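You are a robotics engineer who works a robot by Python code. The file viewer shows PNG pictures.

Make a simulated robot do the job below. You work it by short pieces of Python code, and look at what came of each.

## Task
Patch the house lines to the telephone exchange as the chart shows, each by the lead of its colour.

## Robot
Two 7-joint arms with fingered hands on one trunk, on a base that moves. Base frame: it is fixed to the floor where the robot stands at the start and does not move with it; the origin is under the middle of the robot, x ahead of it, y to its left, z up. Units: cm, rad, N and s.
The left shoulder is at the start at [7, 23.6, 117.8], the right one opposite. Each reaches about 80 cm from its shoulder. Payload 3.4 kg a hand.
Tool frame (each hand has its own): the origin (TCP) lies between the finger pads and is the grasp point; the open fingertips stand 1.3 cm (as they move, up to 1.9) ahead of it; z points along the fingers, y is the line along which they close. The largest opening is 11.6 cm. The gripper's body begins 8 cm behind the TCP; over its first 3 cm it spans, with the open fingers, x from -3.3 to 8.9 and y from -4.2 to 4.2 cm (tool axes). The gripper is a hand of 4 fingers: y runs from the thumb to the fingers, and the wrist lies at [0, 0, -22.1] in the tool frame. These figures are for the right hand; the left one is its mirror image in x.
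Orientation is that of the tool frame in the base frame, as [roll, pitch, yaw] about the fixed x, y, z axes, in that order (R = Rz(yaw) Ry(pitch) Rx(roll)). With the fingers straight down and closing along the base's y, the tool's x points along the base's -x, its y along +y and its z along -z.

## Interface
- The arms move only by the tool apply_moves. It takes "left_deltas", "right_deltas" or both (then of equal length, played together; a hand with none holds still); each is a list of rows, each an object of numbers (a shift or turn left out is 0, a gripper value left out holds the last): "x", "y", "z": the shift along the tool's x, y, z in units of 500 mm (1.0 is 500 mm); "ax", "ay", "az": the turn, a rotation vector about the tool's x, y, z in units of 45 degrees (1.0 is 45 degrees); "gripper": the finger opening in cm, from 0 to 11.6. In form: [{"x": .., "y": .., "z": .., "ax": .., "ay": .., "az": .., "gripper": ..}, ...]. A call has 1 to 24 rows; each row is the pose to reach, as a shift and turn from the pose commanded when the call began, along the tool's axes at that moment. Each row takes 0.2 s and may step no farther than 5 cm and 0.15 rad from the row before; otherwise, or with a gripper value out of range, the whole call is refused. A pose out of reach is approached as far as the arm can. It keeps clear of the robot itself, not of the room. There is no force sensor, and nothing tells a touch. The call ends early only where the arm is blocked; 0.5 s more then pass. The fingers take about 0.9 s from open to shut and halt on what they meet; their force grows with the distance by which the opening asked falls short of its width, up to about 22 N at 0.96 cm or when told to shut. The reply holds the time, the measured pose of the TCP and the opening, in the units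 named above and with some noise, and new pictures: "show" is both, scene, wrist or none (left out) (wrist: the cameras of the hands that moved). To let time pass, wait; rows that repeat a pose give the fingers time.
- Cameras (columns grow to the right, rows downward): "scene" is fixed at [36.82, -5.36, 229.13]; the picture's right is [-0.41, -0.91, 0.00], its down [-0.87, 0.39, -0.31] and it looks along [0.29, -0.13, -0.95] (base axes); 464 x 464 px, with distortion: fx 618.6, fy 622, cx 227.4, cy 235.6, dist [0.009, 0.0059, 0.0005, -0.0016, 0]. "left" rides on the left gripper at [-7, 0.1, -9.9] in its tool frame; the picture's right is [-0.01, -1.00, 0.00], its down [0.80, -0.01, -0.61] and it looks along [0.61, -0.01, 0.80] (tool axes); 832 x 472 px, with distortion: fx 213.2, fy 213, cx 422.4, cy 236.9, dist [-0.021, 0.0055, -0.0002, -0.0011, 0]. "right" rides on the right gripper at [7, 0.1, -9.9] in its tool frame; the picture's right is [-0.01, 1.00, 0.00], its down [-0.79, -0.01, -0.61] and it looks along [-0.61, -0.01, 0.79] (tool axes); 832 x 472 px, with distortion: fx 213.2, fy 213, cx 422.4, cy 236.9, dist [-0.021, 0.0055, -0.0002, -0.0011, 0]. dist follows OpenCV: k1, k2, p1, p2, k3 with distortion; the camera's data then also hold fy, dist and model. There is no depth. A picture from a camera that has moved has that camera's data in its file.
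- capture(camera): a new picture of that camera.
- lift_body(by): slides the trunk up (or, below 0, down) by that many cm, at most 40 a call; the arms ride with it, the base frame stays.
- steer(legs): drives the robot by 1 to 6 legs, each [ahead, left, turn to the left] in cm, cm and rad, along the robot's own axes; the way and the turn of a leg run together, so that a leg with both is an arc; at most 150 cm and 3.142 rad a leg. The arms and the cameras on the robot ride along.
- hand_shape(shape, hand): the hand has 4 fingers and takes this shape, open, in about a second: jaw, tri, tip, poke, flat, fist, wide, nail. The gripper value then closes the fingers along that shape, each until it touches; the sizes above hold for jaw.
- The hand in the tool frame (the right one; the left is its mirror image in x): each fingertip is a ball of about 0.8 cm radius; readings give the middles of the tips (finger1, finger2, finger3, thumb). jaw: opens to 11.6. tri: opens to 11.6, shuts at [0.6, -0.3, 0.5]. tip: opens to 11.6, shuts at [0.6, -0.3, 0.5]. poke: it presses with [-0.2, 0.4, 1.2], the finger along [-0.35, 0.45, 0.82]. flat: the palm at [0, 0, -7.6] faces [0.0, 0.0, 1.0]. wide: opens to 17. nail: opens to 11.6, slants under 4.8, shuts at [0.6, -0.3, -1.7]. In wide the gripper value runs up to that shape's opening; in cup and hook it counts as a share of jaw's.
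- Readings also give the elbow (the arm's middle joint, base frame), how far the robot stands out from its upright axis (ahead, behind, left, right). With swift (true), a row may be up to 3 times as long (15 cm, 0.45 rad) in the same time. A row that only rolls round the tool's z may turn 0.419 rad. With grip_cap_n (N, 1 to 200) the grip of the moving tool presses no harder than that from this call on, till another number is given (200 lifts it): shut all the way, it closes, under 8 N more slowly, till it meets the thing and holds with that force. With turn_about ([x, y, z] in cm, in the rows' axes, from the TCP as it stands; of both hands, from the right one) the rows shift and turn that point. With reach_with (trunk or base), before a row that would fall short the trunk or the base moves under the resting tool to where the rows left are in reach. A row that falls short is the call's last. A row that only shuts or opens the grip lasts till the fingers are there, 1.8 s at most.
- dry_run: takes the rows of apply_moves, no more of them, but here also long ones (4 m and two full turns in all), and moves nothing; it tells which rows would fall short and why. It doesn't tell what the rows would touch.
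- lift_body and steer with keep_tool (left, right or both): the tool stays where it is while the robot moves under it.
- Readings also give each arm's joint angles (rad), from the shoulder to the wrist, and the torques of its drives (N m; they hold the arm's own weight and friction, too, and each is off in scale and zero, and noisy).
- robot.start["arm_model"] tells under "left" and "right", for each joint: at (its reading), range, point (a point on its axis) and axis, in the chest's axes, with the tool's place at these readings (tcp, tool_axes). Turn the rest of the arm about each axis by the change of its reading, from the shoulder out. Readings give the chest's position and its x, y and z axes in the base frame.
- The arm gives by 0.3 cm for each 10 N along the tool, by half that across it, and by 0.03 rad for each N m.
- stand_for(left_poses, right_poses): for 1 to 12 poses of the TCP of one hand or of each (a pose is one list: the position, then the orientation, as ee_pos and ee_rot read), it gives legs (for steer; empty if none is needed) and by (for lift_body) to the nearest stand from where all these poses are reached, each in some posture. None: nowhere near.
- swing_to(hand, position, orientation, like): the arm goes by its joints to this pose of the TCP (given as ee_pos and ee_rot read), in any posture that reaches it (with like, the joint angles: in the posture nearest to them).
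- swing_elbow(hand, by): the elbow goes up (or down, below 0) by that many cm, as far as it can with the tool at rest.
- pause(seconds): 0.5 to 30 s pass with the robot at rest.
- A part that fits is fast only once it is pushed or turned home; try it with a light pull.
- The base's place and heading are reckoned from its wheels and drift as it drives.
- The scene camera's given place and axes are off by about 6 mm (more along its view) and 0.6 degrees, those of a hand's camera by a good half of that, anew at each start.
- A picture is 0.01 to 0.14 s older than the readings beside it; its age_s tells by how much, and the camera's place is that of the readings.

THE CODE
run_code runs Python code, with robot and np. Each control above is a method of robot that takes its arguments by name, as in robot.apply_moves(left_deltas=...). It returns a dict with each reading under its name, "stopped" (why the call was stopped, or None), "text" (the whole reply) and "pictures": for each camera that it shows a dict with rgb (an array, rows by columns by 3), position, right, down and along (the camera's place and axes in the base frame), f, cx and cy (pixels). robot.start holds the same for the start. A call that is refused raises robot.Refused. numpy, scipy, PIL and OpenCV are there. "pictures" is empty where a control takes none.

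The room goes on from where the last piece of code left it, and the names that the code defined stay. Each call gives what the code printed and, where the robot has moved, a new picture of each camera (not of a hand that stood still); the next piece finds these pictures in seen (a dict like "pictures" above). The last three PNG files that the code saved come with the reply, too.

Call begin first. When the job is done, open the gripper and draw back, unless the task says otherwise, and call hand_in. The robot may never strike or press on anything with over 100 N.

Request:
begin()

```text
The code runs in /workdir/runs/start0.
time_s: 0.0
left_ee_pos: [52.14, -1.18, 122.07]
left_ee_rot: [3.14, 0.0, -3.141]
left_gripper_width: 11.58
left_shape: jaw
left_fingertips: [[-1.88, 6.59, 0.52], [1.85, 6.68, 0.54], [1.84, -6.58, 0.51], [-1.84, -6.58, 0.47]]
left_joint angles: [2.086, -0.227, -1.48, 0.407, -1.326, 2.011, -0.859]
left_joint torques: [12.33, 2.97, 2.41, -0.86, -0.04, -0.01, 0.02]
left_elbow: [29.51, 14.63, 131.05]
right_ee_pos: [37.4, -40.22, 114.86]
right_ee_rot: [3.14, 0.0, 3.141]
right_gripper_width: 11.58
right_shape: jaw
right_fingertips: [[1.92, 6.61, 0.49], [-1.98, 6.72, 0.5], [-1.91, -6.58, 0.51], [1.94, -6.56, 0.45]]
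right_joint angles: [0.138, 2.117, 0.131, 1.852, -0.97, 1.665, 1.88]
right_joint torques: [6.45, 8.03, 5.14, -3.43, -0.04, 0.08, -0.16]
right_elbow: [7.64, -46.86, 132.9]
trunk travel left (down, up): [-68.5, 25.5]
robot x, y, heading: [0.02, 0.01, 0.001]
stands out: [61.7, 26.3, 29.7, 54.3]
chest position: [0.32, -0.21, 117.77]
chest axes: [[1.0, 0.0, -0.0024], [0.0, 1.0, 0.0017], [0.0024, -0.0017, 1.0]]
at 0 s; pictures: scene, right, left
```

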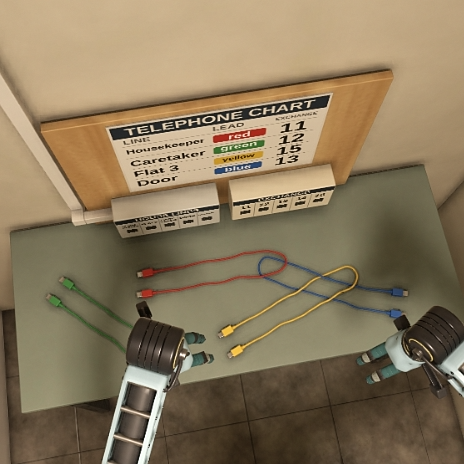

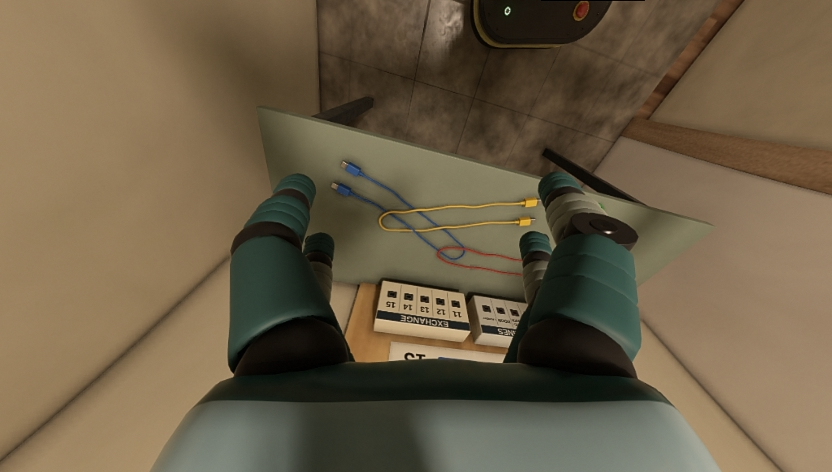

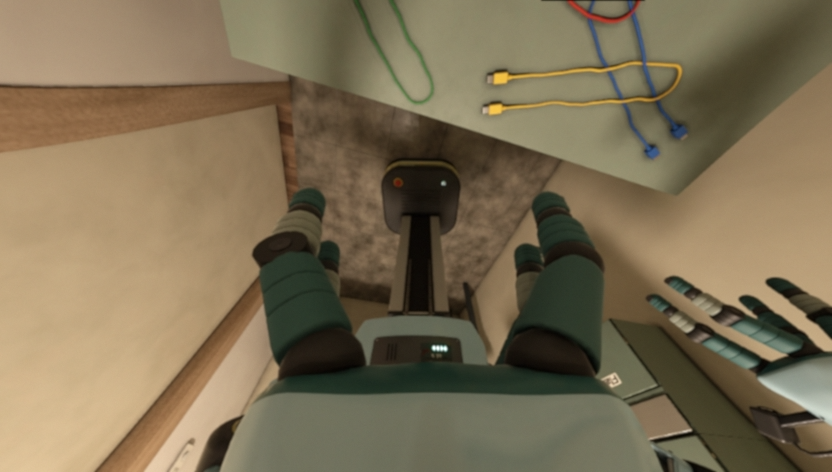

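```python
import numpy as np, cv2, time
from PIL import Image
print(robot.start.keys())
for k,v in robot.start.items():
    if k not in('pictures','text'): print(k, v)
for k,p in robot.start['pictures'].items():
    print(k, {a:(b if a!='rgb' else b.shape) for a,b in p.items()})
s=robot.start['pictures']['scene']['rgb']
Image.fromarray(s).resize((1392,1392),Image.LANCZOS).save('s.png')
Image.fromarray(s[80:250,90:360]).resize((1620,1020),Image.LANCZOS).save('s2.png')
```

```text
dict_keys(['stopped', 'text', 'time_s', 'left_ee_pos', 'left_ee_rot', 'left_gripper_width', 'left_shape', 'left_fingertips', 'left_joint angles', 'left_joint torques', 'left_elbow', 'right_ee_pos', 'right_ee_rot', 'right_gripper_width', 'right_shape', 'right_fingertips', 'right_joint angles', 'right_joint torques', 'right_elbow', 'trunk travel left (down, up)', 'robot x, y, heading', 'stands out', 'chest position', 'chest axes', 'pictures', 'arm_model'])
stopped None
time_s 0.0
left_ee_pos [52.14, -1.18, 122.07]
left_ee_rot [3.14, 0.0, -3.141]
left_gripper_width 11.58
left_shape jaw
left_fingertips [[-1.88, 6.59, 0.52], [1.85, 6.68, 0.54], [1.84, -6.58, 0.51], [-1.84, -6.58, 0.47]]
left_joint angles [2.086, -0.227, -1.48, 0.407, -1.326, 2.011, -0.859]
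left_joint torques [12.33, 2.97, 2.41, -0.86, -0.04, -0.01, 0.02]
left_elbow [29.51, 14.63, 131.05]
right_ee_pos [37.4, -40.22, 114.86]
right_ee_rot [3.14, 0.0, 3.141]
right_gripper_width 11.58
right_shape jaw
right_fingertips [[1.92, 6.61, 0.49], [-1.98, 6.72, 0.5], [-1.91, -6.58, 0.51], [1.94, -6.56, 0.45]]
right_joint angles [0.138, 2.117, 0.131, 1.852, -0.97, 1.665, 1.88]
right_joint torques [6.45, 8.03, 5.14, -3.43, -0.04, 0.08, -0.16]
right_elbow [7.64, -46.86, 132.9]
trunk travel left (down, up) [-68.5, 25.5]
robot x, y, heading [0.02, 0.01, 0.001]
stands out [61.7, 26.3, 29.7, 54.3]
chest position [0.32, -0.21, 117.77]
chest axes [[1.0, 0.0, -0.0024], [0.0, 1.0, 0.0017], [0.0024, -0.0017, 1.0]]
arm_model {'left': {'at': [2.08637, -0.22759, -1.48021, 0.40684, -1.3261, 2.01027, -0.85783], 'range': [[-1.15192, 2.96706], [-0.40143, 2.56563], [-2.56563, 2.56563], [0.03491, 2.51327], [-2.86234, 2.86234], [-2.00713, 2.00713], [-3.00197, 3.00197]], 'point': [[6.72, 17.12, 0.0], [6.72, 23.81, -0.02], [13.66, 21.97, 3.95], [29.18, 14.88, 13.1], [37.4, 11.45, 17.92], [51.48, -0.73, 26.81], [51.51, -0.75, 21.31]], 'axis': [[0.0, -1.0, 0.0017], [-0.4952, 0.0015, 0.8688], [-0.8464, 0.2247, -0.4828], [0.4754, -0.0896, -0.8752], [-0.6824, 0.5903, -0.4311], [0.6539, 0.7565, 0.0009], [-0.0053, 0.0033, 1.0]], 'slides': [False, False, False, False, False, False, False], 'tcp': [51.6, -0.81, 4.67], 'tool_axes': [[-1.0, -0.0001, -0.0053], [-0.0001, 1.0, -0.0033], [0.0053, -0.0033, -1.0]]}, 'right': {'at': [0.13806, 2.11708, 0.13142, 1.85232, -0.97093, 1.66435, 1.87955], 'range': [[-1.15192, 2.96706], [-0.40143, 2.56563], [-2.56563, 2.56563], [0.03491, 2.51327], [-2.86234, 2.86234], [-2.00713, 2.00713], [-3.00197, 3.00197]], 'point': [[6.72, -16.72, 0.05], [6.72, -23.41, 0.07], [6.12,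 -30.41, 4.3], [7.49, -46.55, 14.89], [17.27, -45.91, 17.45], [36.84, -39.66, 19.44], [36.86, -39.67, 13.94]], 'axis': [[0.0, -1.0, 0.0017], [-0.9901, -0.0002, -0.1401], [-0.0728, -0.8536, 0.5159], [-0.2484, 0.5165, 0.8195], [0.9481, 0.303, 0.0964], [-0.304, 0.9527, -0.0036], [0.0039, -0.0025, -1.0]], 'slides': [False, False, False, False, False, False, False], 'tcp': [36.93, -39.71, -2.71], 'tool_axes': [[-1.0, -0.0001, -0.0039], [-0.0001, 1.0, -0.0025], [0.0039, -0.0025, -1.0]]}}
scene {'position': array([ 36.82,  -5.36, 229.13]), 'right': array([-0.4112, -0.9115,  0.    ]), 'down': array([-0.8652,  0.3903, -0.3147]), 'along': array([ 0.2868, -0.1294, -0.9492]), 'f': 618.6, 'cx': 227.4, 'cy': 235.6, 'fy': 622.0, 'dist': array([ 0.009 ,  0.0059,  0.0005, -0.0016,  0.    ]), 'model': 'radial', 'age_s': 0.039, 'rgb': (464, 464, 3)}
right {'position': array([ 30.55, -40.05, 124.76]), 'right': array([0.0089, 1.    , 0.0014]), 'down': array([ 0.7956, -0.0079,  0.6058]), 'along': array([ 0.6058, -0.0043, -0.7956]), 'f': 213.2, 'cx': 422.4, 'cy': 236.9, 'fy': 213.0, 'dist': array([-0.021 ,  0.0055, -0.0002, -0.0011,  0.    ]), 'model': 'radial', 'age_s': 0.019, 'rgb': (472, 832, 3)}
left {'position': array([ 59.19,  -1.08, 132.09]), 'right': array([ 1.06e-02, -1.00e+00,  2.00e-04]), 'down': array([-0.7959, -0.0082,  0.6053]), 'along': array([-0.6053, -0.0066, -0.7959]), 'f': 213.2, 'cx': 422.4, 'cy': 236.9, 'fy': 213.0, 'dist': array([-0.021 ,  0.0055, -0.0002, -0.0011,  0.    ]), 'model': 'radial', 'age_s': 0.02, 'rgb': (472, 832, 3)}
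at 0 s; pictures: s.png, s2.png
```

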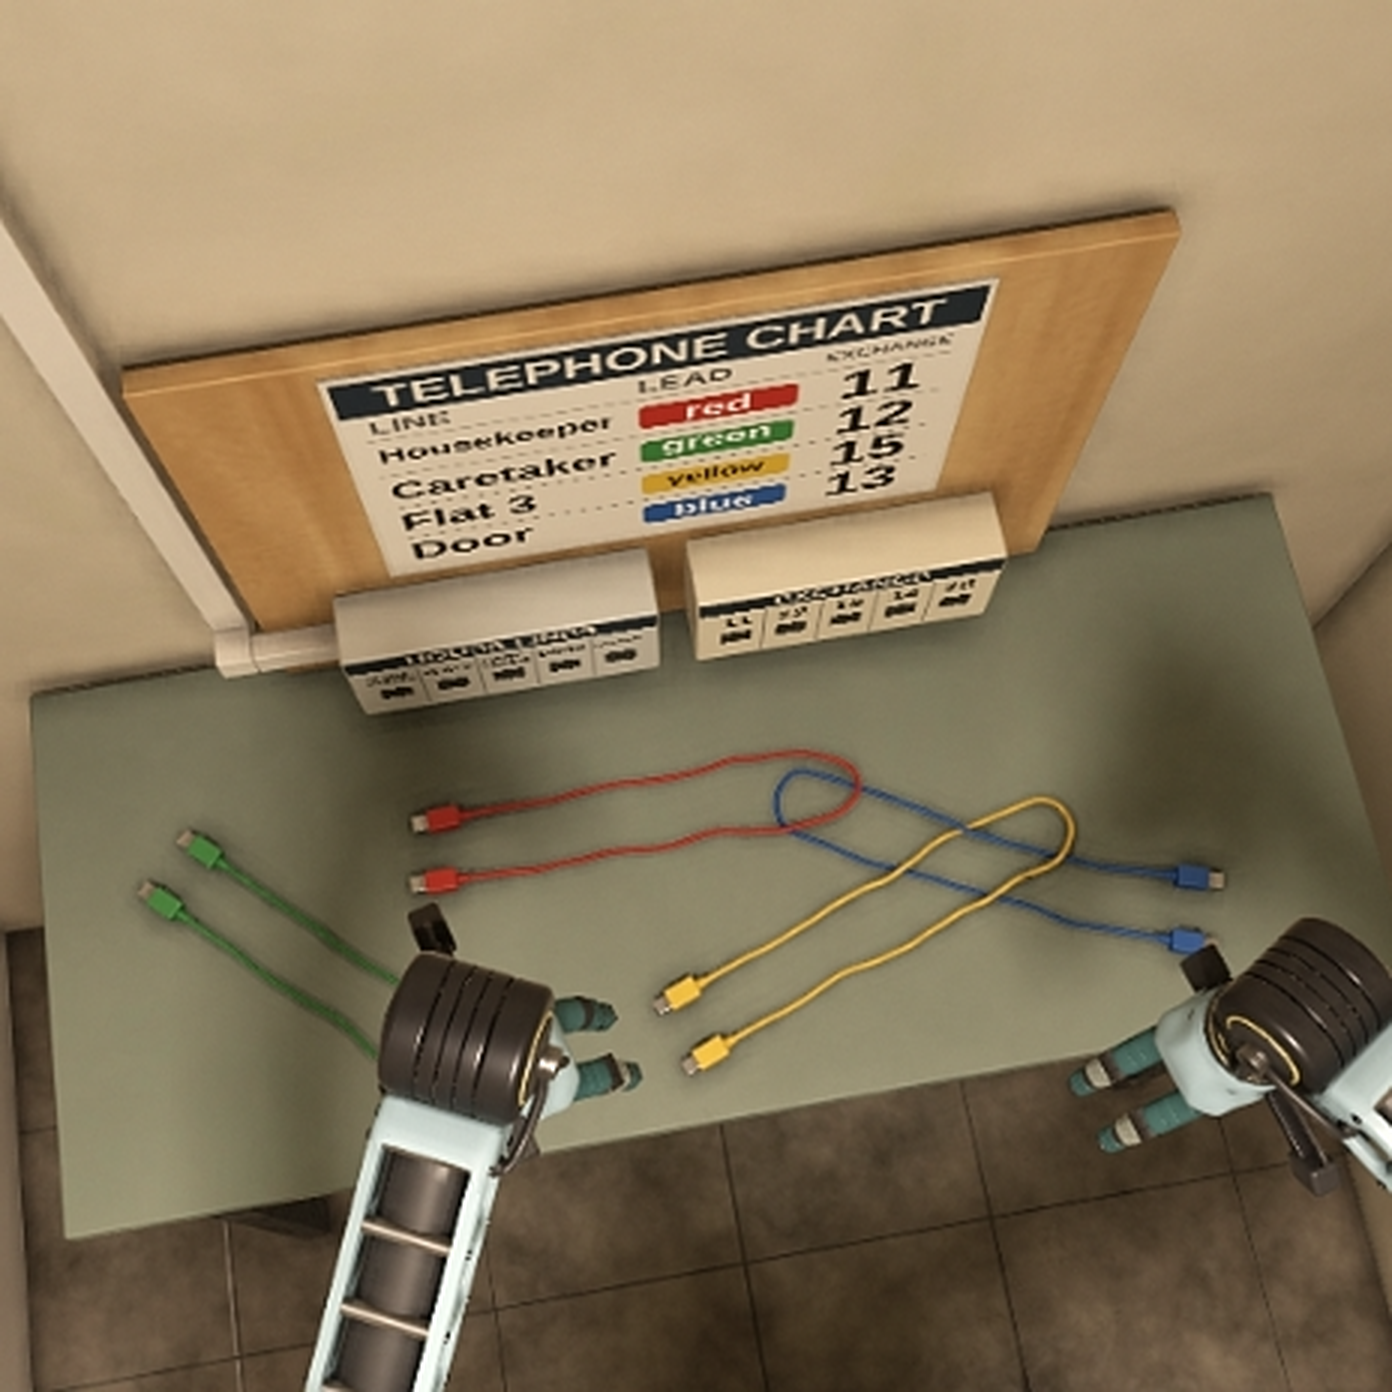

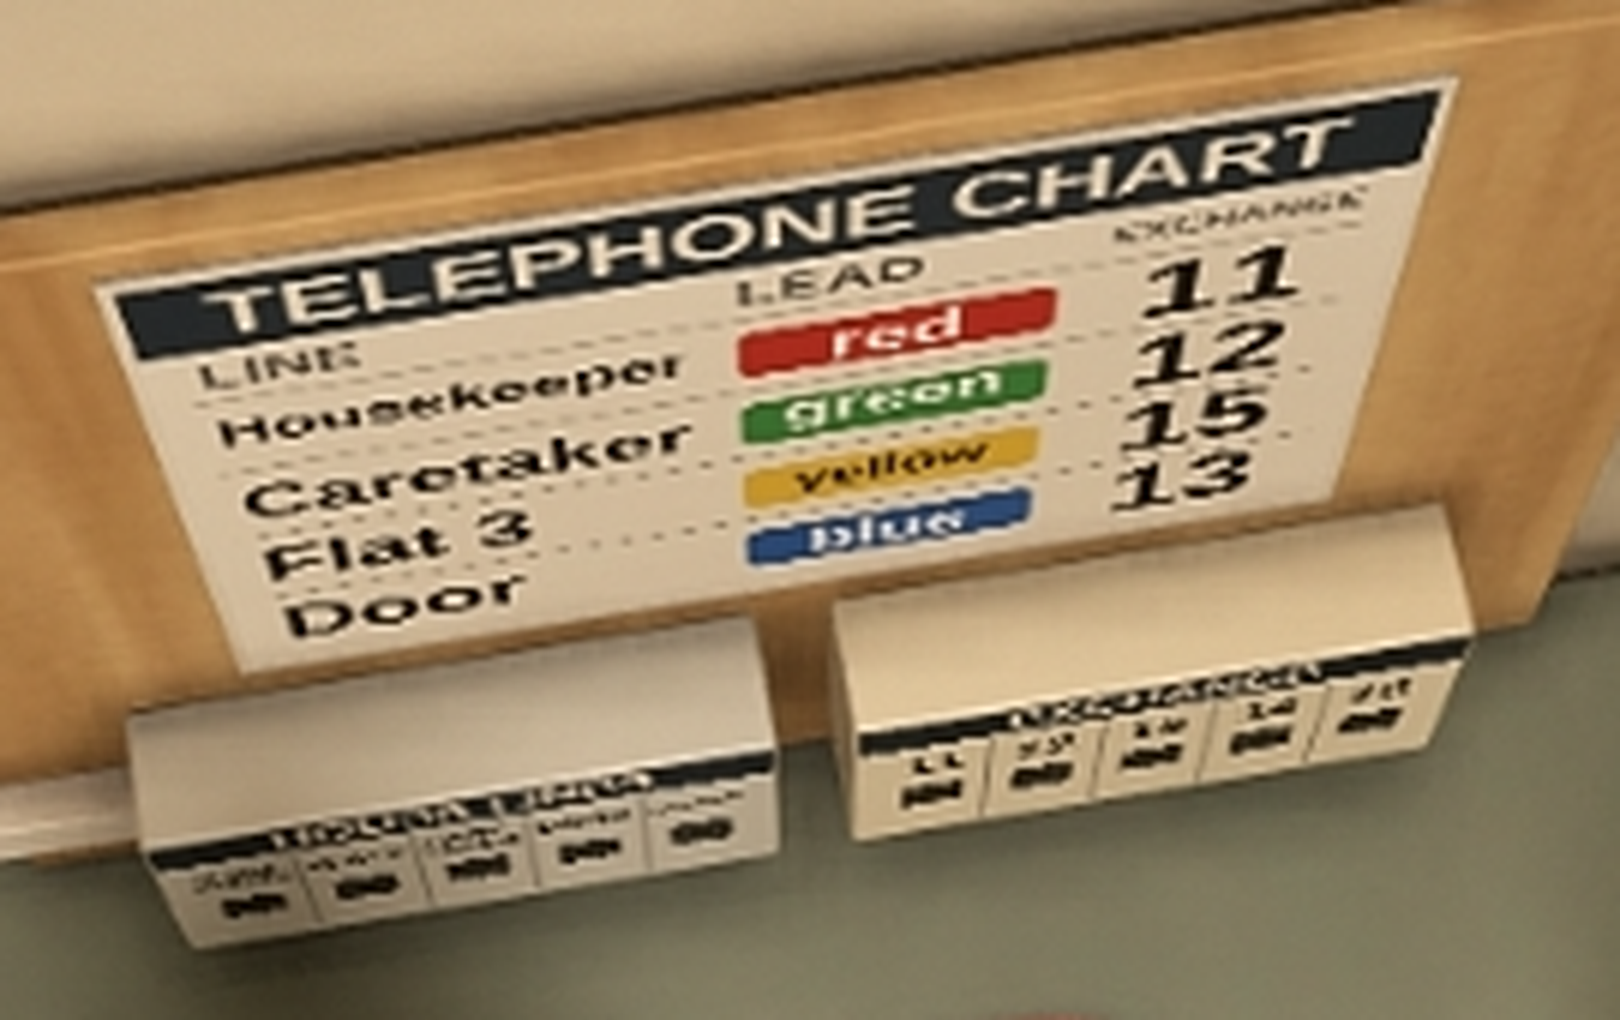

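```python
from scipy.spatial.transform import Rotation as Rot
from scipy.optimize import least_squares
np.set_printoptions(precision=3,suppress=True,linewidth=160)
def Kof(p): return np.array([[p['f'],0,p['cx']],[0,p.get('fy',p['f']),p['cy']],[0,0,1.]])
def Rof(p):
    M=np.array([p['right'],p['down'],p['along']]).T
    u,s,vt=np.linalg.svd(M); return u@vt
def ray(p,uv):
    n=cv2.undistortPointsIter(np.array([[uv]],float),Kof(p),np.array(p['dist'],float),None,None,(3,100,1e-9))[0,0]
    d=Rof(p)@np.array([n[0],n[1],1.]); return np.array(p['position'],float),d/np.linalg.norm(d)
def proj(p,X):
    X=np.atleast_2d(np.array(X,float)); c=(X-p['position'])@Rof(p)
    uv,_=cv2.projectPoints(c.reshape(-1,1,3),np.zeros(3),np.zeros(3),Kof(p),np.array(p['dist'],float))
    return uv.reshape(-1,2)
def onz(p,uv,z):
    o,d=ray(p,uv); return o+d*(z-o[2])/d[2]
def tri(obs):
    A=np.zeros((3,3));b=np.zeros(3)
    for p,uv in obs:
        o,d=ray(p,uv);M=np.eye(3)-np.outer(d,d);A+=M;b+=M@o
    X=np.linalg.solve(A,b)
    return X,[float(np.linalg.norm(proj(p,X)[0]-uv).round(1)) for p,uv in obs]
def crop(p,x0,y0,x1,y1,k,name,grid=0):
    im=p['rgb'] if isinstance(p,dict) else p
    x0=max(0,int(x0));y0=max(0,int(y0));x1=min(im.shape[1],int(x1));y1=min(im.shape[0],int(y1))
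    c=cv2.resize(im[y0:y1,x0:x1],None,fx=k,fy=k,interpolation=cv2.INTER_CUBIC)
    c=np.ascontiguousarray(c)
    if grid:
        for x in range((x0//grid+1)*grid,x1,grid):
            X=int((x-x0+.5)*k); cv2.line(c,(X,0),(X,10),(0,255,255),1); cv2.putText(c,str(x),(X-12,22),0,0.4,(0,255,255),1)
        for y in range((y0//grid+1)*grid,y1,grid):
            Y=int((y-y0+.5)*k); cv2.line(c,(0,Y),(10,Y),(0,255,255),1); cv2.putText(c,str(y),(12,Y+4),0,0.4,(0,255,255),1)
    if name: Image.fromarray(c).save(name)
    return c
S0=robot.start['pictures']['scene'];R0=robot.start['pictures']['right'];L0=robot.start['pictures']['left']
print('yellow A',tri([(S0,(227,330.5)),(R0,(524,221.5)),(L0,(501,78))]))
print('yellow B',tri([(S0,(236.5,350.5)),(R0,(530,203)),(L0,(494,109))]))
print('blue A',tri([(S0,(397,292)),(R0,(343,190)),(L0,(679,130))]))
print('blue B',tri([(S0,(395,313)),(R0,(352,169)),(L0,(652,151))]))
print('corner',tri([(S0,(22,412)),(R0,(713,225)),(L0,(231,57))]))
print('ex 11',tri([(S0,(245,211)),(R0,(455,304))]))
print('ex 15',tri([(S0,(318,199.5)),(R0,(392,295))]))
crop(R0,240,90,720,370,3,'r.png',20)
```

```text
yellow A (array([ 59.277, -15.761,  81.82 ]), [2.0, 1.8, 1.8])
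yellow B (array([ 54.144, -15.728,  81.751]), [1.6, 1.3, 0.8])
blue A (array([ 50.869, -57.586,  81.272]), [1.9, 1.6, 1.0])
blue B (array([ 46.39 , -54.672,  81.137]), [2.6, 2.4, 1.0])
corner (array([61.985, 35.269, 79.882]), [2.1, 2.3, 1.2])
ex 11 (array([ 83.54 , -31.086,  87.532]), [0.4, 0.3])
ex 15 (array([ 78.885, -48.794,  87.685]), [0.1, 0.1])
at 0 s; pictures: r.png
```

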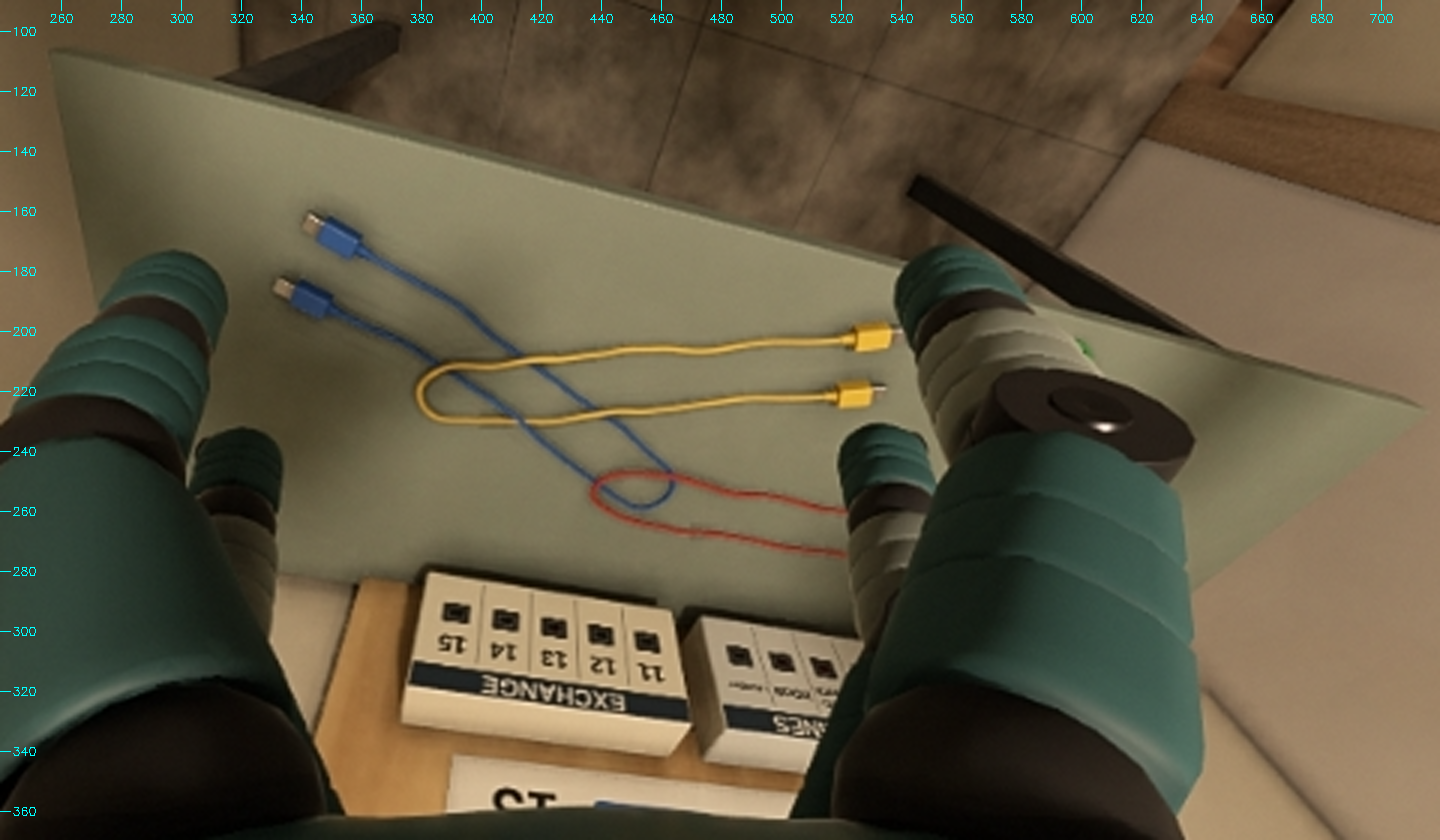

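```python
th=np.radians(-14.7)
def W(X,th=th):
    X=np.array(X,float);c,s=np.cos(th),np.sin(th)
    return np.array([c*X[0]+s*X[1],-s*X[0]+c*X[1],X[2]])
for n,uv in dict(tl=(10.5,231),tr=(423,164),bl=(22,412),fe=(330,357),g1=(68,283),g2=(54,300),r1=(147,272),r2=(147,293),y1=(227,330.5),y2=(236,350),b1=(397,292),b2=(395,313)).items():
    print(n,onz(S0,uv,80.5),W(onz(S0,uv,80.5)))
print('br',W(onz(R0,(257,106),80)))
for uv in [(318,60),(320,112),(690,0),(622,135),(597,165)]: print('floor R',uv,W(onz(R0,uv,0)))
for uv in [(383,168),(459,168),(420,160),(388,228),(455,228),(290,76),(560,160),(296,200),(470,285)]: print('floor L',uv,onz(L0,uv,0),onz(L0,uv,25),W(onz(L0,uv,0)))
for uv in [(3,311),(20,464),(440,208),(464,330)]: print('floor S',uv,W(onz(S0,uv,0)))
```

```text
tl [105.424  23.898  80.5  ] [95.909 49.868 80.5  ]
tr [ 78.56  -80.698  80.5  ] [ 96.466 -58.122  80.5  ]
bl [62.348 35.058 80.5  ] [51.411 49.732 80.5  ]
fe [ 44.146 -35.436  80.5  ] [ 51.693 -23.074  80.5  ]
g1 [86.731 15.211 80.5  ] [80.032 36.722 80.5  ]
g2 [84.125 19.746 80.5  ] [76.361 40.447 80.5  ]
r1 [81.311 -3.55  80.5  ] [79.55  17.199 80.5  ]
r2 [76.393 -1.572 80.5  ] [74.291 17.865 80.5  ]
y1 [ 59.943 -15.693  80.5  ] [61.963  0.032 80.5  ]
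y2 [ 54.833 -15.747  80.5  ] [57.034 -1.317 80.5  ]
b1 [ 51.356 -57.664  80.5  ] [ 64.308 -42.745  80.5  ]
b2 [ 47.01  -54.676  80.5  ] [ 59.346 -40.957  80.5  ]
br [ 51.115 -58.925  80.   ]
floor R (318, 60) [ 45.35  -78.185   0.   ]
floor R (320, 112) [ 66.641 -77.946   0.   ]
floor R (690, 0) [-10.827  67.791   0.   ]
floor R (622, 135) [37.061 81.369  0.   ]
floor R (597, 165) [54.49  79.835  0.   ]
floor L (383, 168) [12.699 23.035  0.   ] [21.498 18.471 25.   ] [ 6.438 25.503  0.   ]
floor L (459, 168) [ 13.228 -24.539   0.   ] [ 21.927 -20.099  25.   ] [ 19.022 -20.379   0.   ]
floor L (420, 160) [17.888 -0.099  0.   ] [25.705 -0.284 25.   ] [17.328  4.444  0.   ]
floor L (388, 228) [-33.088  23.865   0.   ] [-15.623  19.144  25.   ] [-38.061  14.688   0.   ]
floor L (455, 228) [-32.557 -26.702   0.   ] [-15.193 -21.853  25.   ] [-24.716 -34.09    0.   ]
floor L (290, 76) [58.921 64.797  0.   ] [58.972 52.329 25.   ] [40.549 77.628  0.   ]
floor L (560, 160) [ 19.197 -86.425   0.   ] [ 26.766 -70.272  25.   ] [ 40.499 -78.725   0.   ]
floor L (296, 200) [-10.106  85.477   0.   ] [ 3.009 69.095 25.   ] [-31.466  80.115   0.   ]
floor L (470, 285) [-97.831 -47.678   0.   ] [-68.112 -38.858  25.   ] [-82.53  -70.942   0.   ]
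floor S (3, 311) [96.711 79.173  0.   ]
floor S (20, 464) [42.055 76.127  0.   ]
floor S (440, 208) [109.162 -93.468   0.   ]
floor S (464, 330) [ 61.048 -89.068   0.   ]
at 0 s; pictures: none, as the robot has not moved
```

```python
r=robot.steer(legs=[[0,0,-0.257],[17,-3,0]])
print(r['text'])
ST=r
```

```text
time_s: 3.2
left_ee_pos: [65.77, -21.36, 122.26]
left_ee_rot: [3.141, -0.001, 2.888]
left_gripper_width: 11.58
left_shape: jaw
left_fingertips: [[-1.88, 6.59, 0.52], [1.85, 6.68, 0.54], [1.84, -6.58, 0.51], [-1.84, -6.58, 0.47]]
left_joint angles: [2.087, -0.232, -1.482, 0.398, -1.326, 2.012, -0.862]
left_joint torques: [11.3, 2.6, 2.26, -0.77, -0.13, -0.14, -0.04]
left_elbow: [47.89, -0.55, 130.88]
right_ee_pos: [41.85, -55.32, 114.97]
right_ee_rot: [3.14, -0.002, 2.889]
right_gripper_width: 11.58
right_shape: jaw
right_fingertips: [[1.92, 6.61, 0.49], [-1.98, 6.72, 0.5], [-1.91, -6.58, 0.51], [1.94, -6.56, 0.45]]
right_joint angles: [0.138, 2.117, 0.131, 1.852, -0.97, 1.665, 1.88]
right_joint torques: [6.05, 8.49, 5.44, -3.68, -0.02, -0.01, -0.17]
right_elbow: [11.61, -54.57, 132.24]
trunk travel left (down, up): [-68.5, 25.5]
robot x, y, heading: [15.75, -7.24, -0.245]
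stands out: [61.6, 26.3, 29.8, 54.3]
chest position: [15.88, -7.41, 117.82]
chest axes: [[0.9682, -0.2502, -0.0017], [0.2502, 0.9682, 0.0016], [0.0012, -0.002, 1.0]]
at 3 s; pictures: scene, right, left
```

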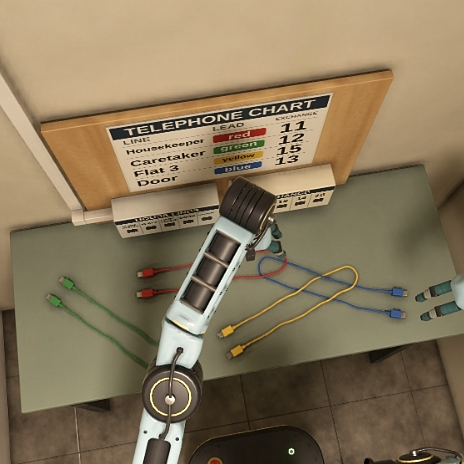

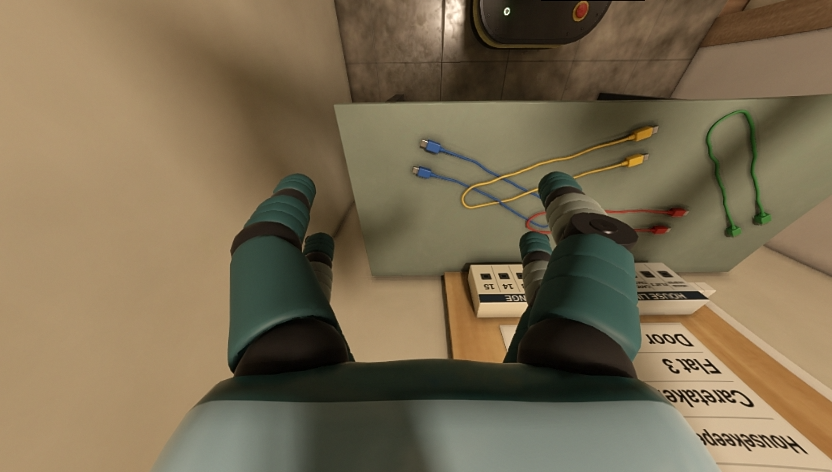

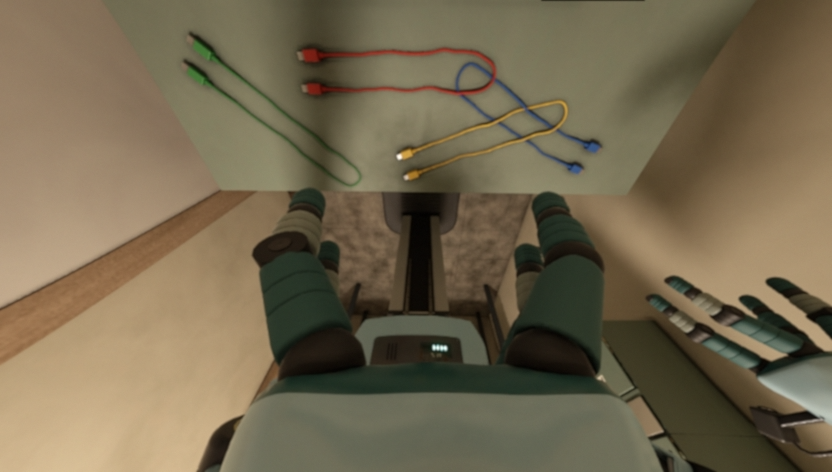

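```python
TH=np.radians(-14.7)
RW=Rot.from_euler('z',TH).as_matrix()   # wall frame -> base
def B(x): return RW@np.array(x,float)
def W(x): return np.array(x,float)@RW
CMD={}
def meas(h,r=None):
    r=r or ST
    return np.array(r[h+'_ee_pos'],float),Rot.from_euler('xyz',r[h+'_ee_rot']).as_matrix()
def sync(h): CMD[h]=meas(h)
sync('left');sync('right')
def ori(h,psi,tilt,cam='back',roll=0):
    # wall-frame heading psi (deg), tilt from straight down toward heading, camera on the back or the front
    R=np.diag([-1.,1,-1])
    if (h=='right')!=(cam=='back'): R=R@np.diag([-1.,-1,1])
    return RW@Rot.from_euler('z',psi,degrees=True).as_matrix()@Rot.from_euler('x',roll,degrees=True).as_matrix()@Rot.from_euler('y',-tilt,degrees=True).as_matrix()@R
def interp(p0,R0,p1,R1,step=3.5,astep=0.12,nmin=1):
    rv=Rot.from_matrix(R0.T@R1).as_rotvec()
    n=max(nmin,int(np.ceil(np.linalg.norm(p1-p0)/step)),int(np.ceil(np.linalg.norm(rv)/astep)))
    return [(p0+(p1-p0)*t,R0@Rot.from_rotvec(rv*t).as_matrix()) for t in np.arange(1,n+1)/n]
def rows_of(h,poses,g=None):
    p0,R0=CMD[h];rows=[]
    for p,R in poses:
        d=R0.T@(p-p0)/50;a=Rot.from_matrix(R0.T@R).as_rotvec()/(np.pi/4)
        row=dict(x=float(d[0]),y=float(d[1]),z=float(d[2]),ax=float(a[0]),ay=float(a[1]),az=float(a[2]))
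        if g is not None: row['gripper']=float(g)
        rows.append(row)
    return rows
def play(h,poses,g=None,**kw):
    global ST
    i=0
    while i<len(poses):
        ch=poses[i:i+20];i+=20
        ST=robot.apply_moves(**{h+'_deltas':rows_of(h,ch,g)},**kw)
        if ST['stopped']:
            print('STOPPED',ST['stopped']);sync(h);return False
        CMD[h]=ch[-1]
    return True
def path(h,wps,step=3.5,astep=0.12):
    p,R=CMD[h];out=[]
    for pw,Rn in wps:
        pn=p if pw is None else B(pw);Rn=R if Rn is None else Rn
        out+=interp(p,R,pn,Rn,step,astep);p,R=pn,Rn
    return out
def go(h,pw=None,R=None,g=None,step=3.5,astep=0.12,quiet=False,**kw):
    ok=play(h,path(h,[(pw,R)],step,astep),g,**kw)
    if not quiet: rep(h)
    return ok
def rep(h):
    p,R=meas(h);pc,Rc=CMD[h]
    print(h,'at',W(p).round(2),'err',W(p-pc).round(2),'rot',np.degrees(W(Rot.from_matrix(R@Rc.T).as_rotvec())).round(1),'g',ST[h+'_gripper_width'],'q',ST[h+'_joint angles'],'elb',W(ST[h+'_elbow']).round(0),'chest z',ST['chest position'][2])
def dry(h,wps):
    p,R=CMD[h];ps=[]
    for pw,Rn in wps:
        p=p if pw is None else B(pw);R=R if Rn is None else Rn;ps.append((p,R))
    r=robot.dry_run(**{h+'_deltas':rows_of(h,ps)});print(r['text']);return r
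def cap(c):
    r=robot.capture(camera=c);return r['pictures'][c]
rep('left');rep('right')
dry('left',[([52,34,112],ori('left',0,0,'front'))])
dry('right',[([55,-25,105],ori('right',0,20)),([72,-18,92],ori('right',0,45))])
```

```text
left at [ 69.04  -3.97 122.26] err [0. 0. 0.] rot [0. 0. 0.] g 11.58 q [2.087, -0.232, -1.482, 0.398, -1.326, 2.012, -0.862] elb [ 46.  12. 131.] chest z 117.82
right at [ 54.52 -42.89 114.97] err [0. 0. 0.] rot [0. 0. 0.] g 11.58 q [0.138, 2.117, 0.131, 1.852, -0.97, 1.665, 1.88] elb [ 25. -50. 132.] chest z 117.82
every row is in reach
left fingertips at the last pose, as now bent (base frame): [[62.4, 25.7, 111.5], [58.7, 26.7, 111.4], [55.3, 13.9, 111.5], [59.0, 12.9, 111.5]]
right hand would fall short: row 2 (row 2: joint 1, 7 at its end (1 is at the shoulder); short by 9.9 cm and 0.192 rad; another posture of the arm reaches the last pose; with reach_with the robot looks for a place from which the rows are in reach)
right fingertips at the last pose, as now bent (base frame): [[65.8, -29.0, 90.2], [68.4, -29.7, 92.9], [65.0, -42.5, 92.9], [62.4, -41.8, 90.2]]
at 3 s; pictures: scene
```

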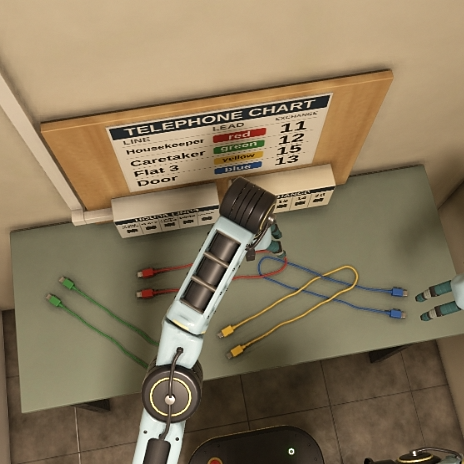

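```python
AM=robot.start['arm_model']
def fk(h,q,full=False):
    m=AM[h];R=np.eye(3);t=np.zeros(3);pts=[];axs=[]
    for i in range(7):
        a=np.array(m['axis'][i]);a=a/np.linalg.norm(a);p=np.array(m['point'][i])
        pts.append(R@p+t);axs.append(R@a)
        Ri=Rot.from_rotvec(a*(q[i]-m['at'][i])).as_matrix()
        t=R@(p-Ri@p)+t;R=R@Ri
    P=R@np.array(m['tcp'])+t;Q=R@np.array(m['tool_axes']).T
    return (P,Q,np.array(pts),np.array(axs)) if full else (P,Q)
def chest(r=None):
    r=r or ST;return np.array(r['chest position']),np.array(r['chest axes']).T
def fkb(h,q):
    c,C=chest();P,Q=fk(h,q);return c+C@P,C@Q
for h in('left','right'):
    P,Q=fkb(h,ST[h+'_joint angles']);p,R=meas(h);print(P-p,Rot.from_matrix(Q@R.T).as_rotvec())
def ik(h,pw,R,q0,dz=0,it=60,center=0.15):
    c,C=chest();c=c+[0,0,dz];Pt=C.T@(B(pw)-c);Qt=C.T@R
    rg=np.array(AM[h]['range']);q=np.array(q0,float);mid=rg.mean(1);hw=(rg[:,1]-rg[:,0])/2
    for k in range(it):
        P,Q,pts,axs=fk(h,q,True)
        e=np.r_[(Pt-P)/30,Rot.from_matrix(Qt@Q.T).as_rotvec()]
        J=np.vstack([np.cross(axs,P-pts).T/30,axs.T])
        Ji=J.T@np.linalg.inv(J@J.T+1e-3*np.eye(6))
        dq=Ji@e
        if k<it-10: dq+=center*(np.eye(7)-Ji@J)@(-((q-mid)/hw)**3*3)
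        dq*=min(1,0.4/np.abs(dq).max());q=np.clip(q+dq,rg[:,0],rg[:,1])
    P,Q,pts,axs=fk(h,q,True)
    err=np.linalg.norm(Pt-P)+30*np.linalg.norm(Rot.from_matrix(Qt@Q.T).as_rotvec())
    marg=np.min(np.minimum(q-rg[:,0],rg[:,1]-q))
    return q,err,marg,W(c+C@pts[3])
def iks(h,pw,R,dz=0,n=10,show=True):
    rg=np.array(AM[h]['range']);rs=np.random.RandomState(0);out=[]
    for k in range(n):
        q0=ST[h+'_joint angles'] if k==0 else rs.uniform(rg[:,0],rg[:,1])*0.7
        q,e,m,el=ik(h,pw,R,q0,dz)
        if e<0.5 and not any(np.abs(q-o[0]).max()<0.4 for o in out): out.append((q,m,el))
    out.sort(key=lambda o:-o[1])
    if show:
        for q,m,el in out[:3]: print('   ',q.round(2),'marg %.2f'%m,'elb',el.round(0))
    return out
for cam in('back','front'):
  for tilt in(30,45,60):
    for v in(-27,-5,15):
        print(cam,tilt,v);iks('right',[86,v,87.5],ori('right',0,tilt,cam),n=6)
```

```text
[-0.119  0.255  0.145] [-0.003 -0.003  0.001]
[-0.171  0.236  0.005] [-0.002 -0.003 -0.001]
back 30 -27
    [ 1.06  0.53 -1.03  1.11  0.82 -1.14 -1.06] marg 0.87 elb [ 47. -38. 107.]
    [ 1.28  0.59 -1.43  1.11 -2.07  0.99  2.19] marg 0.79 elb [ 47. -39. 111.]
back 30 -5
    [ 1.38 -0.04 -1.64  0.67 -2.04  1.01  2.45] marg 0.37 elb [ 51. -23. 113.]
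    [ 1.21 -0.06 -1.17  0.67  0.67 -1.14 -0.81] marg 0.34 elb [ 50. -22. 109.]
back 30 15
back 45 -27
    [ 0.91  0.65 -1.02  1.36  0.56 -0.92 -0.83] marg 1.06 elb [ 43. -41. 105.]
    [ 0.64 -0.37  0.48  1.36  2.85  1.07  1.17] marg 0.01 elb [ 42. -18.  99.]
back 45 -5
    [ 1.05  0.08 -1.18  1.02  0.32 -1.07 -0.55] marg 0.49 elb [ 48. -26. 105.]
back 45 15
back 60 -27
    [ 0.72  0.68 -0.94  1.46  0.14 -0.73 -0.58] marg 1.06 elb [ 40. -42. 102.]
back 60 -5
    [ 0.85  0.1  -1.08  1.15 -0.15 -0.97 -0.4 ] marg 0.51 elb [ 46. -27. 101.]
    [ 0.5  -0.36 -0.24  1.15  2.49  0.76  2.11] marg 0.05 elb [ 39. -16.  97.]
back 60 15
front 30 -27
    [ 1.36  0.6  -1.59  1.11 -1.98  0.94 -0.91] marg 0.88 elb [ 48. -39. 113.]
    [ 0.82  0.27 -0.4   1.11  0.36 -1.31  1.8 ] marg 0.67 elb [ 45. -33. 102.]
    [ 0.93 -0.4   0.74  1.11  2.54  1.23 -1.98] marg 0.00 elb [ 46. -18. 104.]
front 30 -5
    [ 1.41 -0.04 -1.73  0.67 -1.96  0.99 -0.68] marg 0.36 elb [ 51. -23. 113.]
    [ 1.08 -0.15 -0.76  0.67  0.29 -1.2   2.2 ] marg 0.25 elb [ 49. -20. 107.]
front 30 15
front 45 -27
    [ 0.57  0.23 -0.24  1.36  0.18 -1.1   1.78] marg 0.63 elb [ 41. -32.  97.]
front 45 -5
    [ 0.78 -0.13 -0.6   1.02 -0.13 -1.1   2.23] marg 0.27 elb [ 45. -21. 100.]
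    [ 0.68 -0.4  -0.15  1.02  2.65  1.02 -1.19] marg 0.00 elb [ 42. -15. 100.]
front 45 15
front 60 -27
    [ 0.38  0.15 -0.14  1.46  0.04 -0.78  1.74] marg 0.55 elb [ 37. -30.  94.]
    [ 1.6   0.66 -2.25  1.46  0.14 -0.63 -2.73] marg 0.27 elb [ 47. -42. 117.]
front 60 -5
    [ 0.57 -0.17 -0.51  1.15 -0.49 -0.86  2.32] marg 0.23 elb [ 41. -20.  97.]
    [ 0.55 -0.22 -0.44  1.15  2.6   0.83 -0.88] marg 0.18 elb [ 40. -19.  97.]
    [ 1.45  0.1  -2.07  1.15  0.4  -0.9  -2.87] marg 0.13 elb [ 51. -27. 113.]
front 60 15
at 3 s; pictures: none, as the robot has not moved
```

```python
def swing(h,pw,R,like):
    global ST
    ST=robot.swing_to(hand=h,position=[float(x) for x in B(pw)],orientation=[float(x) for x in Rot.from_matrix(R).as_euler('xyz')],like=[float(x) for x in like])
    if ST['stopped']: print('STOPPED',ST['stopped']);sync(h)
    else: CMD[h]=(B(pw),R)
    rep(h)
go('left',[58,32,116],ori('left',0,0,'front'))
o=iks('right',[64,-30,110],ori('right',0,35))
o=iks('left',[64,26,110],ori('left',0,35))
```

```text
left at [ 57.89  32.28 115.78] err [-0.11  0.28 -0.22] rot [-0.   0.1  0.2] g 11.58 q [2.243, 1.223, -1.728, 1.777, -1.237, 1.984, -0.967] elb [ 33.  45. 125.] chest z 117.82
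    [ 1.43  1.33 -1.04  2.28  1.31 -1.52 -0.66] marg 0.23 elb [ 33. -52. 118.]
    [-0.09  2.09  0.34  2.28 -1.53  0.99  2.55] marg 0.23 elb [ 28. -49. 132.]
    [-0.17  2.    0.44  2.28  1.55 -1.08 -0.59] marg 0.23 elb [ 29. -51. 130.]
    [ 1.38  1.36 -0.99  2.27  1.32 -1.51 -0.71] marg 0.25 elb [ 32.  47. 118.]
    [ 1.44  1.37 -1.05  2.27 -1.81  1.5   2.44] marg 0.25 elb [ 32.  47. 118.]
    [-0.06  2.06  0.3   2.27 -1.53  1.    2.49] marg 0.25 elb [ 27.  45. 131.]
at 7 s; pictures: scene, left
```

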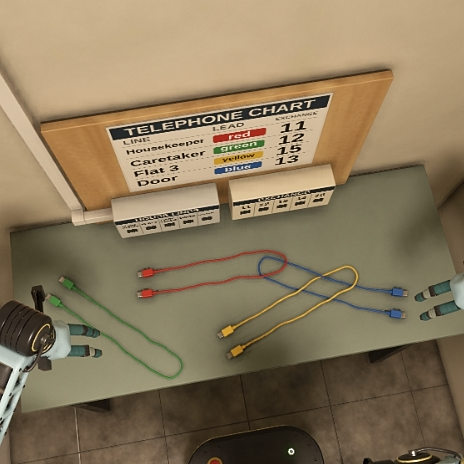

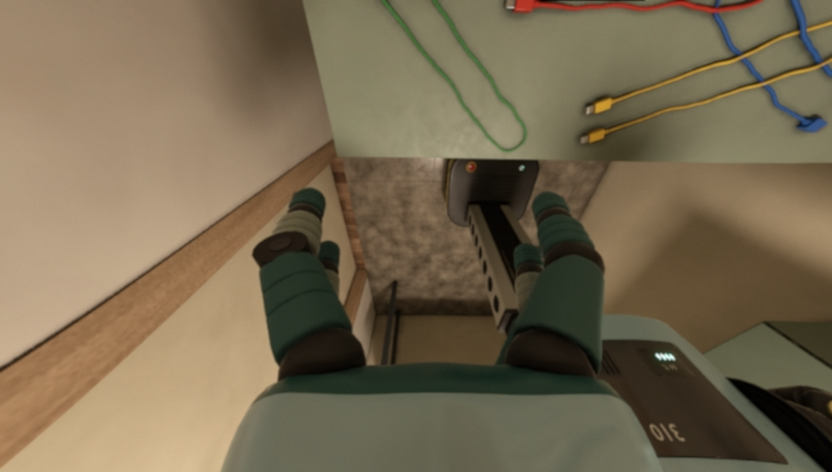

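```python
def simswing(h,q1):
    q0=np.array(ST[h+'_joint angles']);P=np.array([W(fkb(h,q0+(q1-q0)*t)[0]) for t in np.linspace(0,1,11)]);print(h,P.min(0),P.max(0))
qr,e,m,el=ik('right',[66,-32,108],ori('right',0,35),[1.2,1.1,-1.0,2.0,1.1,-1.3,-0.8]);print(qr,e,m,el);simswing('right',qr)
ql,e,m,el=ik('left',[66,28,108],ori('left',0,35),[1.2,1.1,-1.0,2.0,1.1,-1.3,-0.8]);print(ql,e,m,el);simswing('left',ql)
swing('right',[66,-32,108],ori('right',0,35),qr)
swing('left',[66,28,108],ori('left',0,35),ql)
```

```text
[ 1.31   1.354 -1.002  2.22   1.261 -1.446 -0.733] 3.951211554129586e-14 0.2936825496371509 [ 32.509 -52.473 117.278]
right [ 54.379 -42.564 108.001] [ 75.105 -29.369 133.095]
[ 1.275  1.377 -0.965  2.2    1.274 -1.43  -0.781] 6.404846534708164e-14 0.3131121030133137 [ 31.522  47.305 117.106]
left [ 57.586   9.186 107.999] [ 76.289  32.374 137.337]
right at [ 66.01 -32.03 107.95] err [ 0.01 -0.03 -0.05] rot [ 0.1  0.1 -0.1] g 11.59 q [1.22, 1.344, -0.911, 2.234, 1.243, -1.464, -0.726] elb [ 33. -53. 117.] chest z 118.13
left at [ 65.95  28.03 107.88] err [-0.05  0.03 -0.12] rot [-0.2  0.  -0.2] g 11.59 q [1.459, 1.405, -1.129, 2.196, 1.323, -1.412, -0.791] elb [ 31.  47. 117.] chest z 116.92
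at 15 s; pictures: scene, right, left
```

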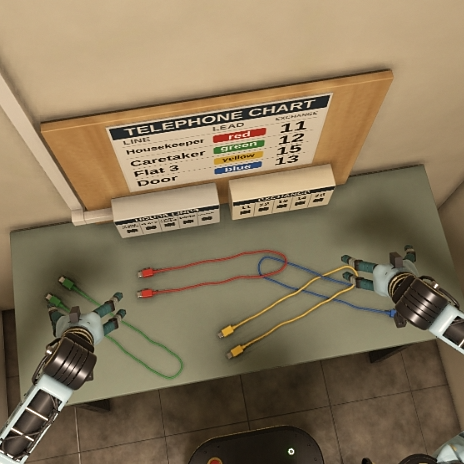

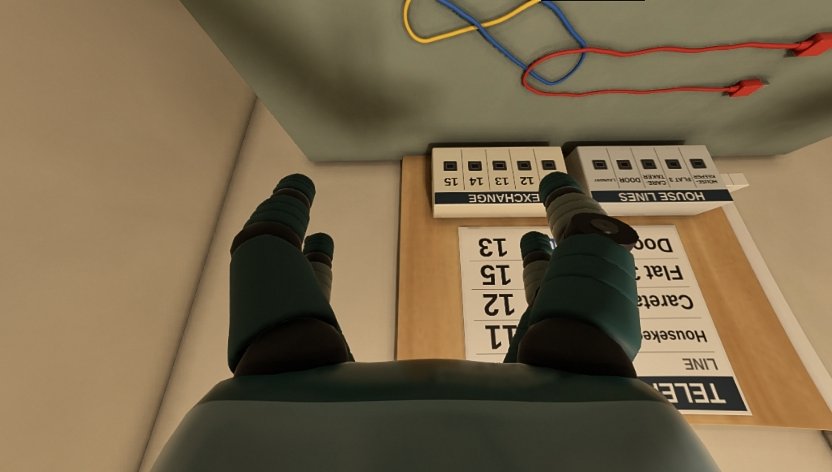

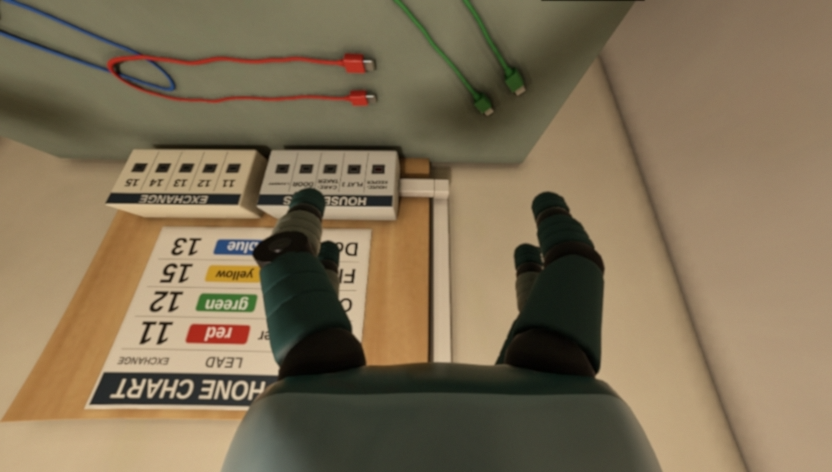

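```python
PIC={}
PIC['r1']=seen['right'];PIC['l1']=seen['left'];PIC['s1']=seen['scene']
go('right',[78,-18,96],ori('right',0,40));PIC['r2']=cap('right')
go('left',[78,11,96],ori('left',0,40));PIC['l2']=cap('left')
go('right',[82,-18,89],ori('right',0,45));PIC['r3']=cap('right')
go('left',[82,11,89],ori('left',0,45));PIC['l3']=cap('left')
def rot180(c): return np.ascontiguousarray(c[::-1,::-1])
Image.fromarray(rot180(crop(PIC['r3'],280,140,560,330,5,None))).save('a.png')
Image.fromarray(rot180(crop(PIC['l3'],280,140,560,330,5,None))).save('b.png')
```

```text
right at [ 77.9  -18.06  96.01] err [-0.1  -0.06  0.01] rot [-0.1  0.4 -0.2] g 11.59 q [1.211, 0.717, -1.265, 1.796, 0.721, -1.332, -0.504] elb [ 45. -43. 110.] chest z 117.3
left at [77.84 11.11 95.96] err [-0.16  0.11 -0.04] rot [-0.   0.2  0.2] g 11.59 q [1.29, 0.695, -1.368, 1.782, 0.745, -1.302, -0.445] elb [ 46.  36. 112.] chest z 117.48
right at [ 81.91 -18.01  88.86] err [-0.09 -0.01 -0.14] rot [ 0.1  0.1 -0.1] g 11.59 q [1.094, 0.63, -1.33, 1.58, 0.504, -1.089, -0.461] elb [ 46. -40. 107.] chest z 117.48
left at [81.89 10.99 89.14] err [-0.11 -0.01  0.14] rot [-0.1  0.3 -0.1] g 11.59 q [1.175, 0.606, -1.428, 1.566, 0.541, -1.075, -0.41] elb [ 46.  34. 109.] chest z 117.48
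at 21 s; pictures: scene, right, left, a.png, b.png
```

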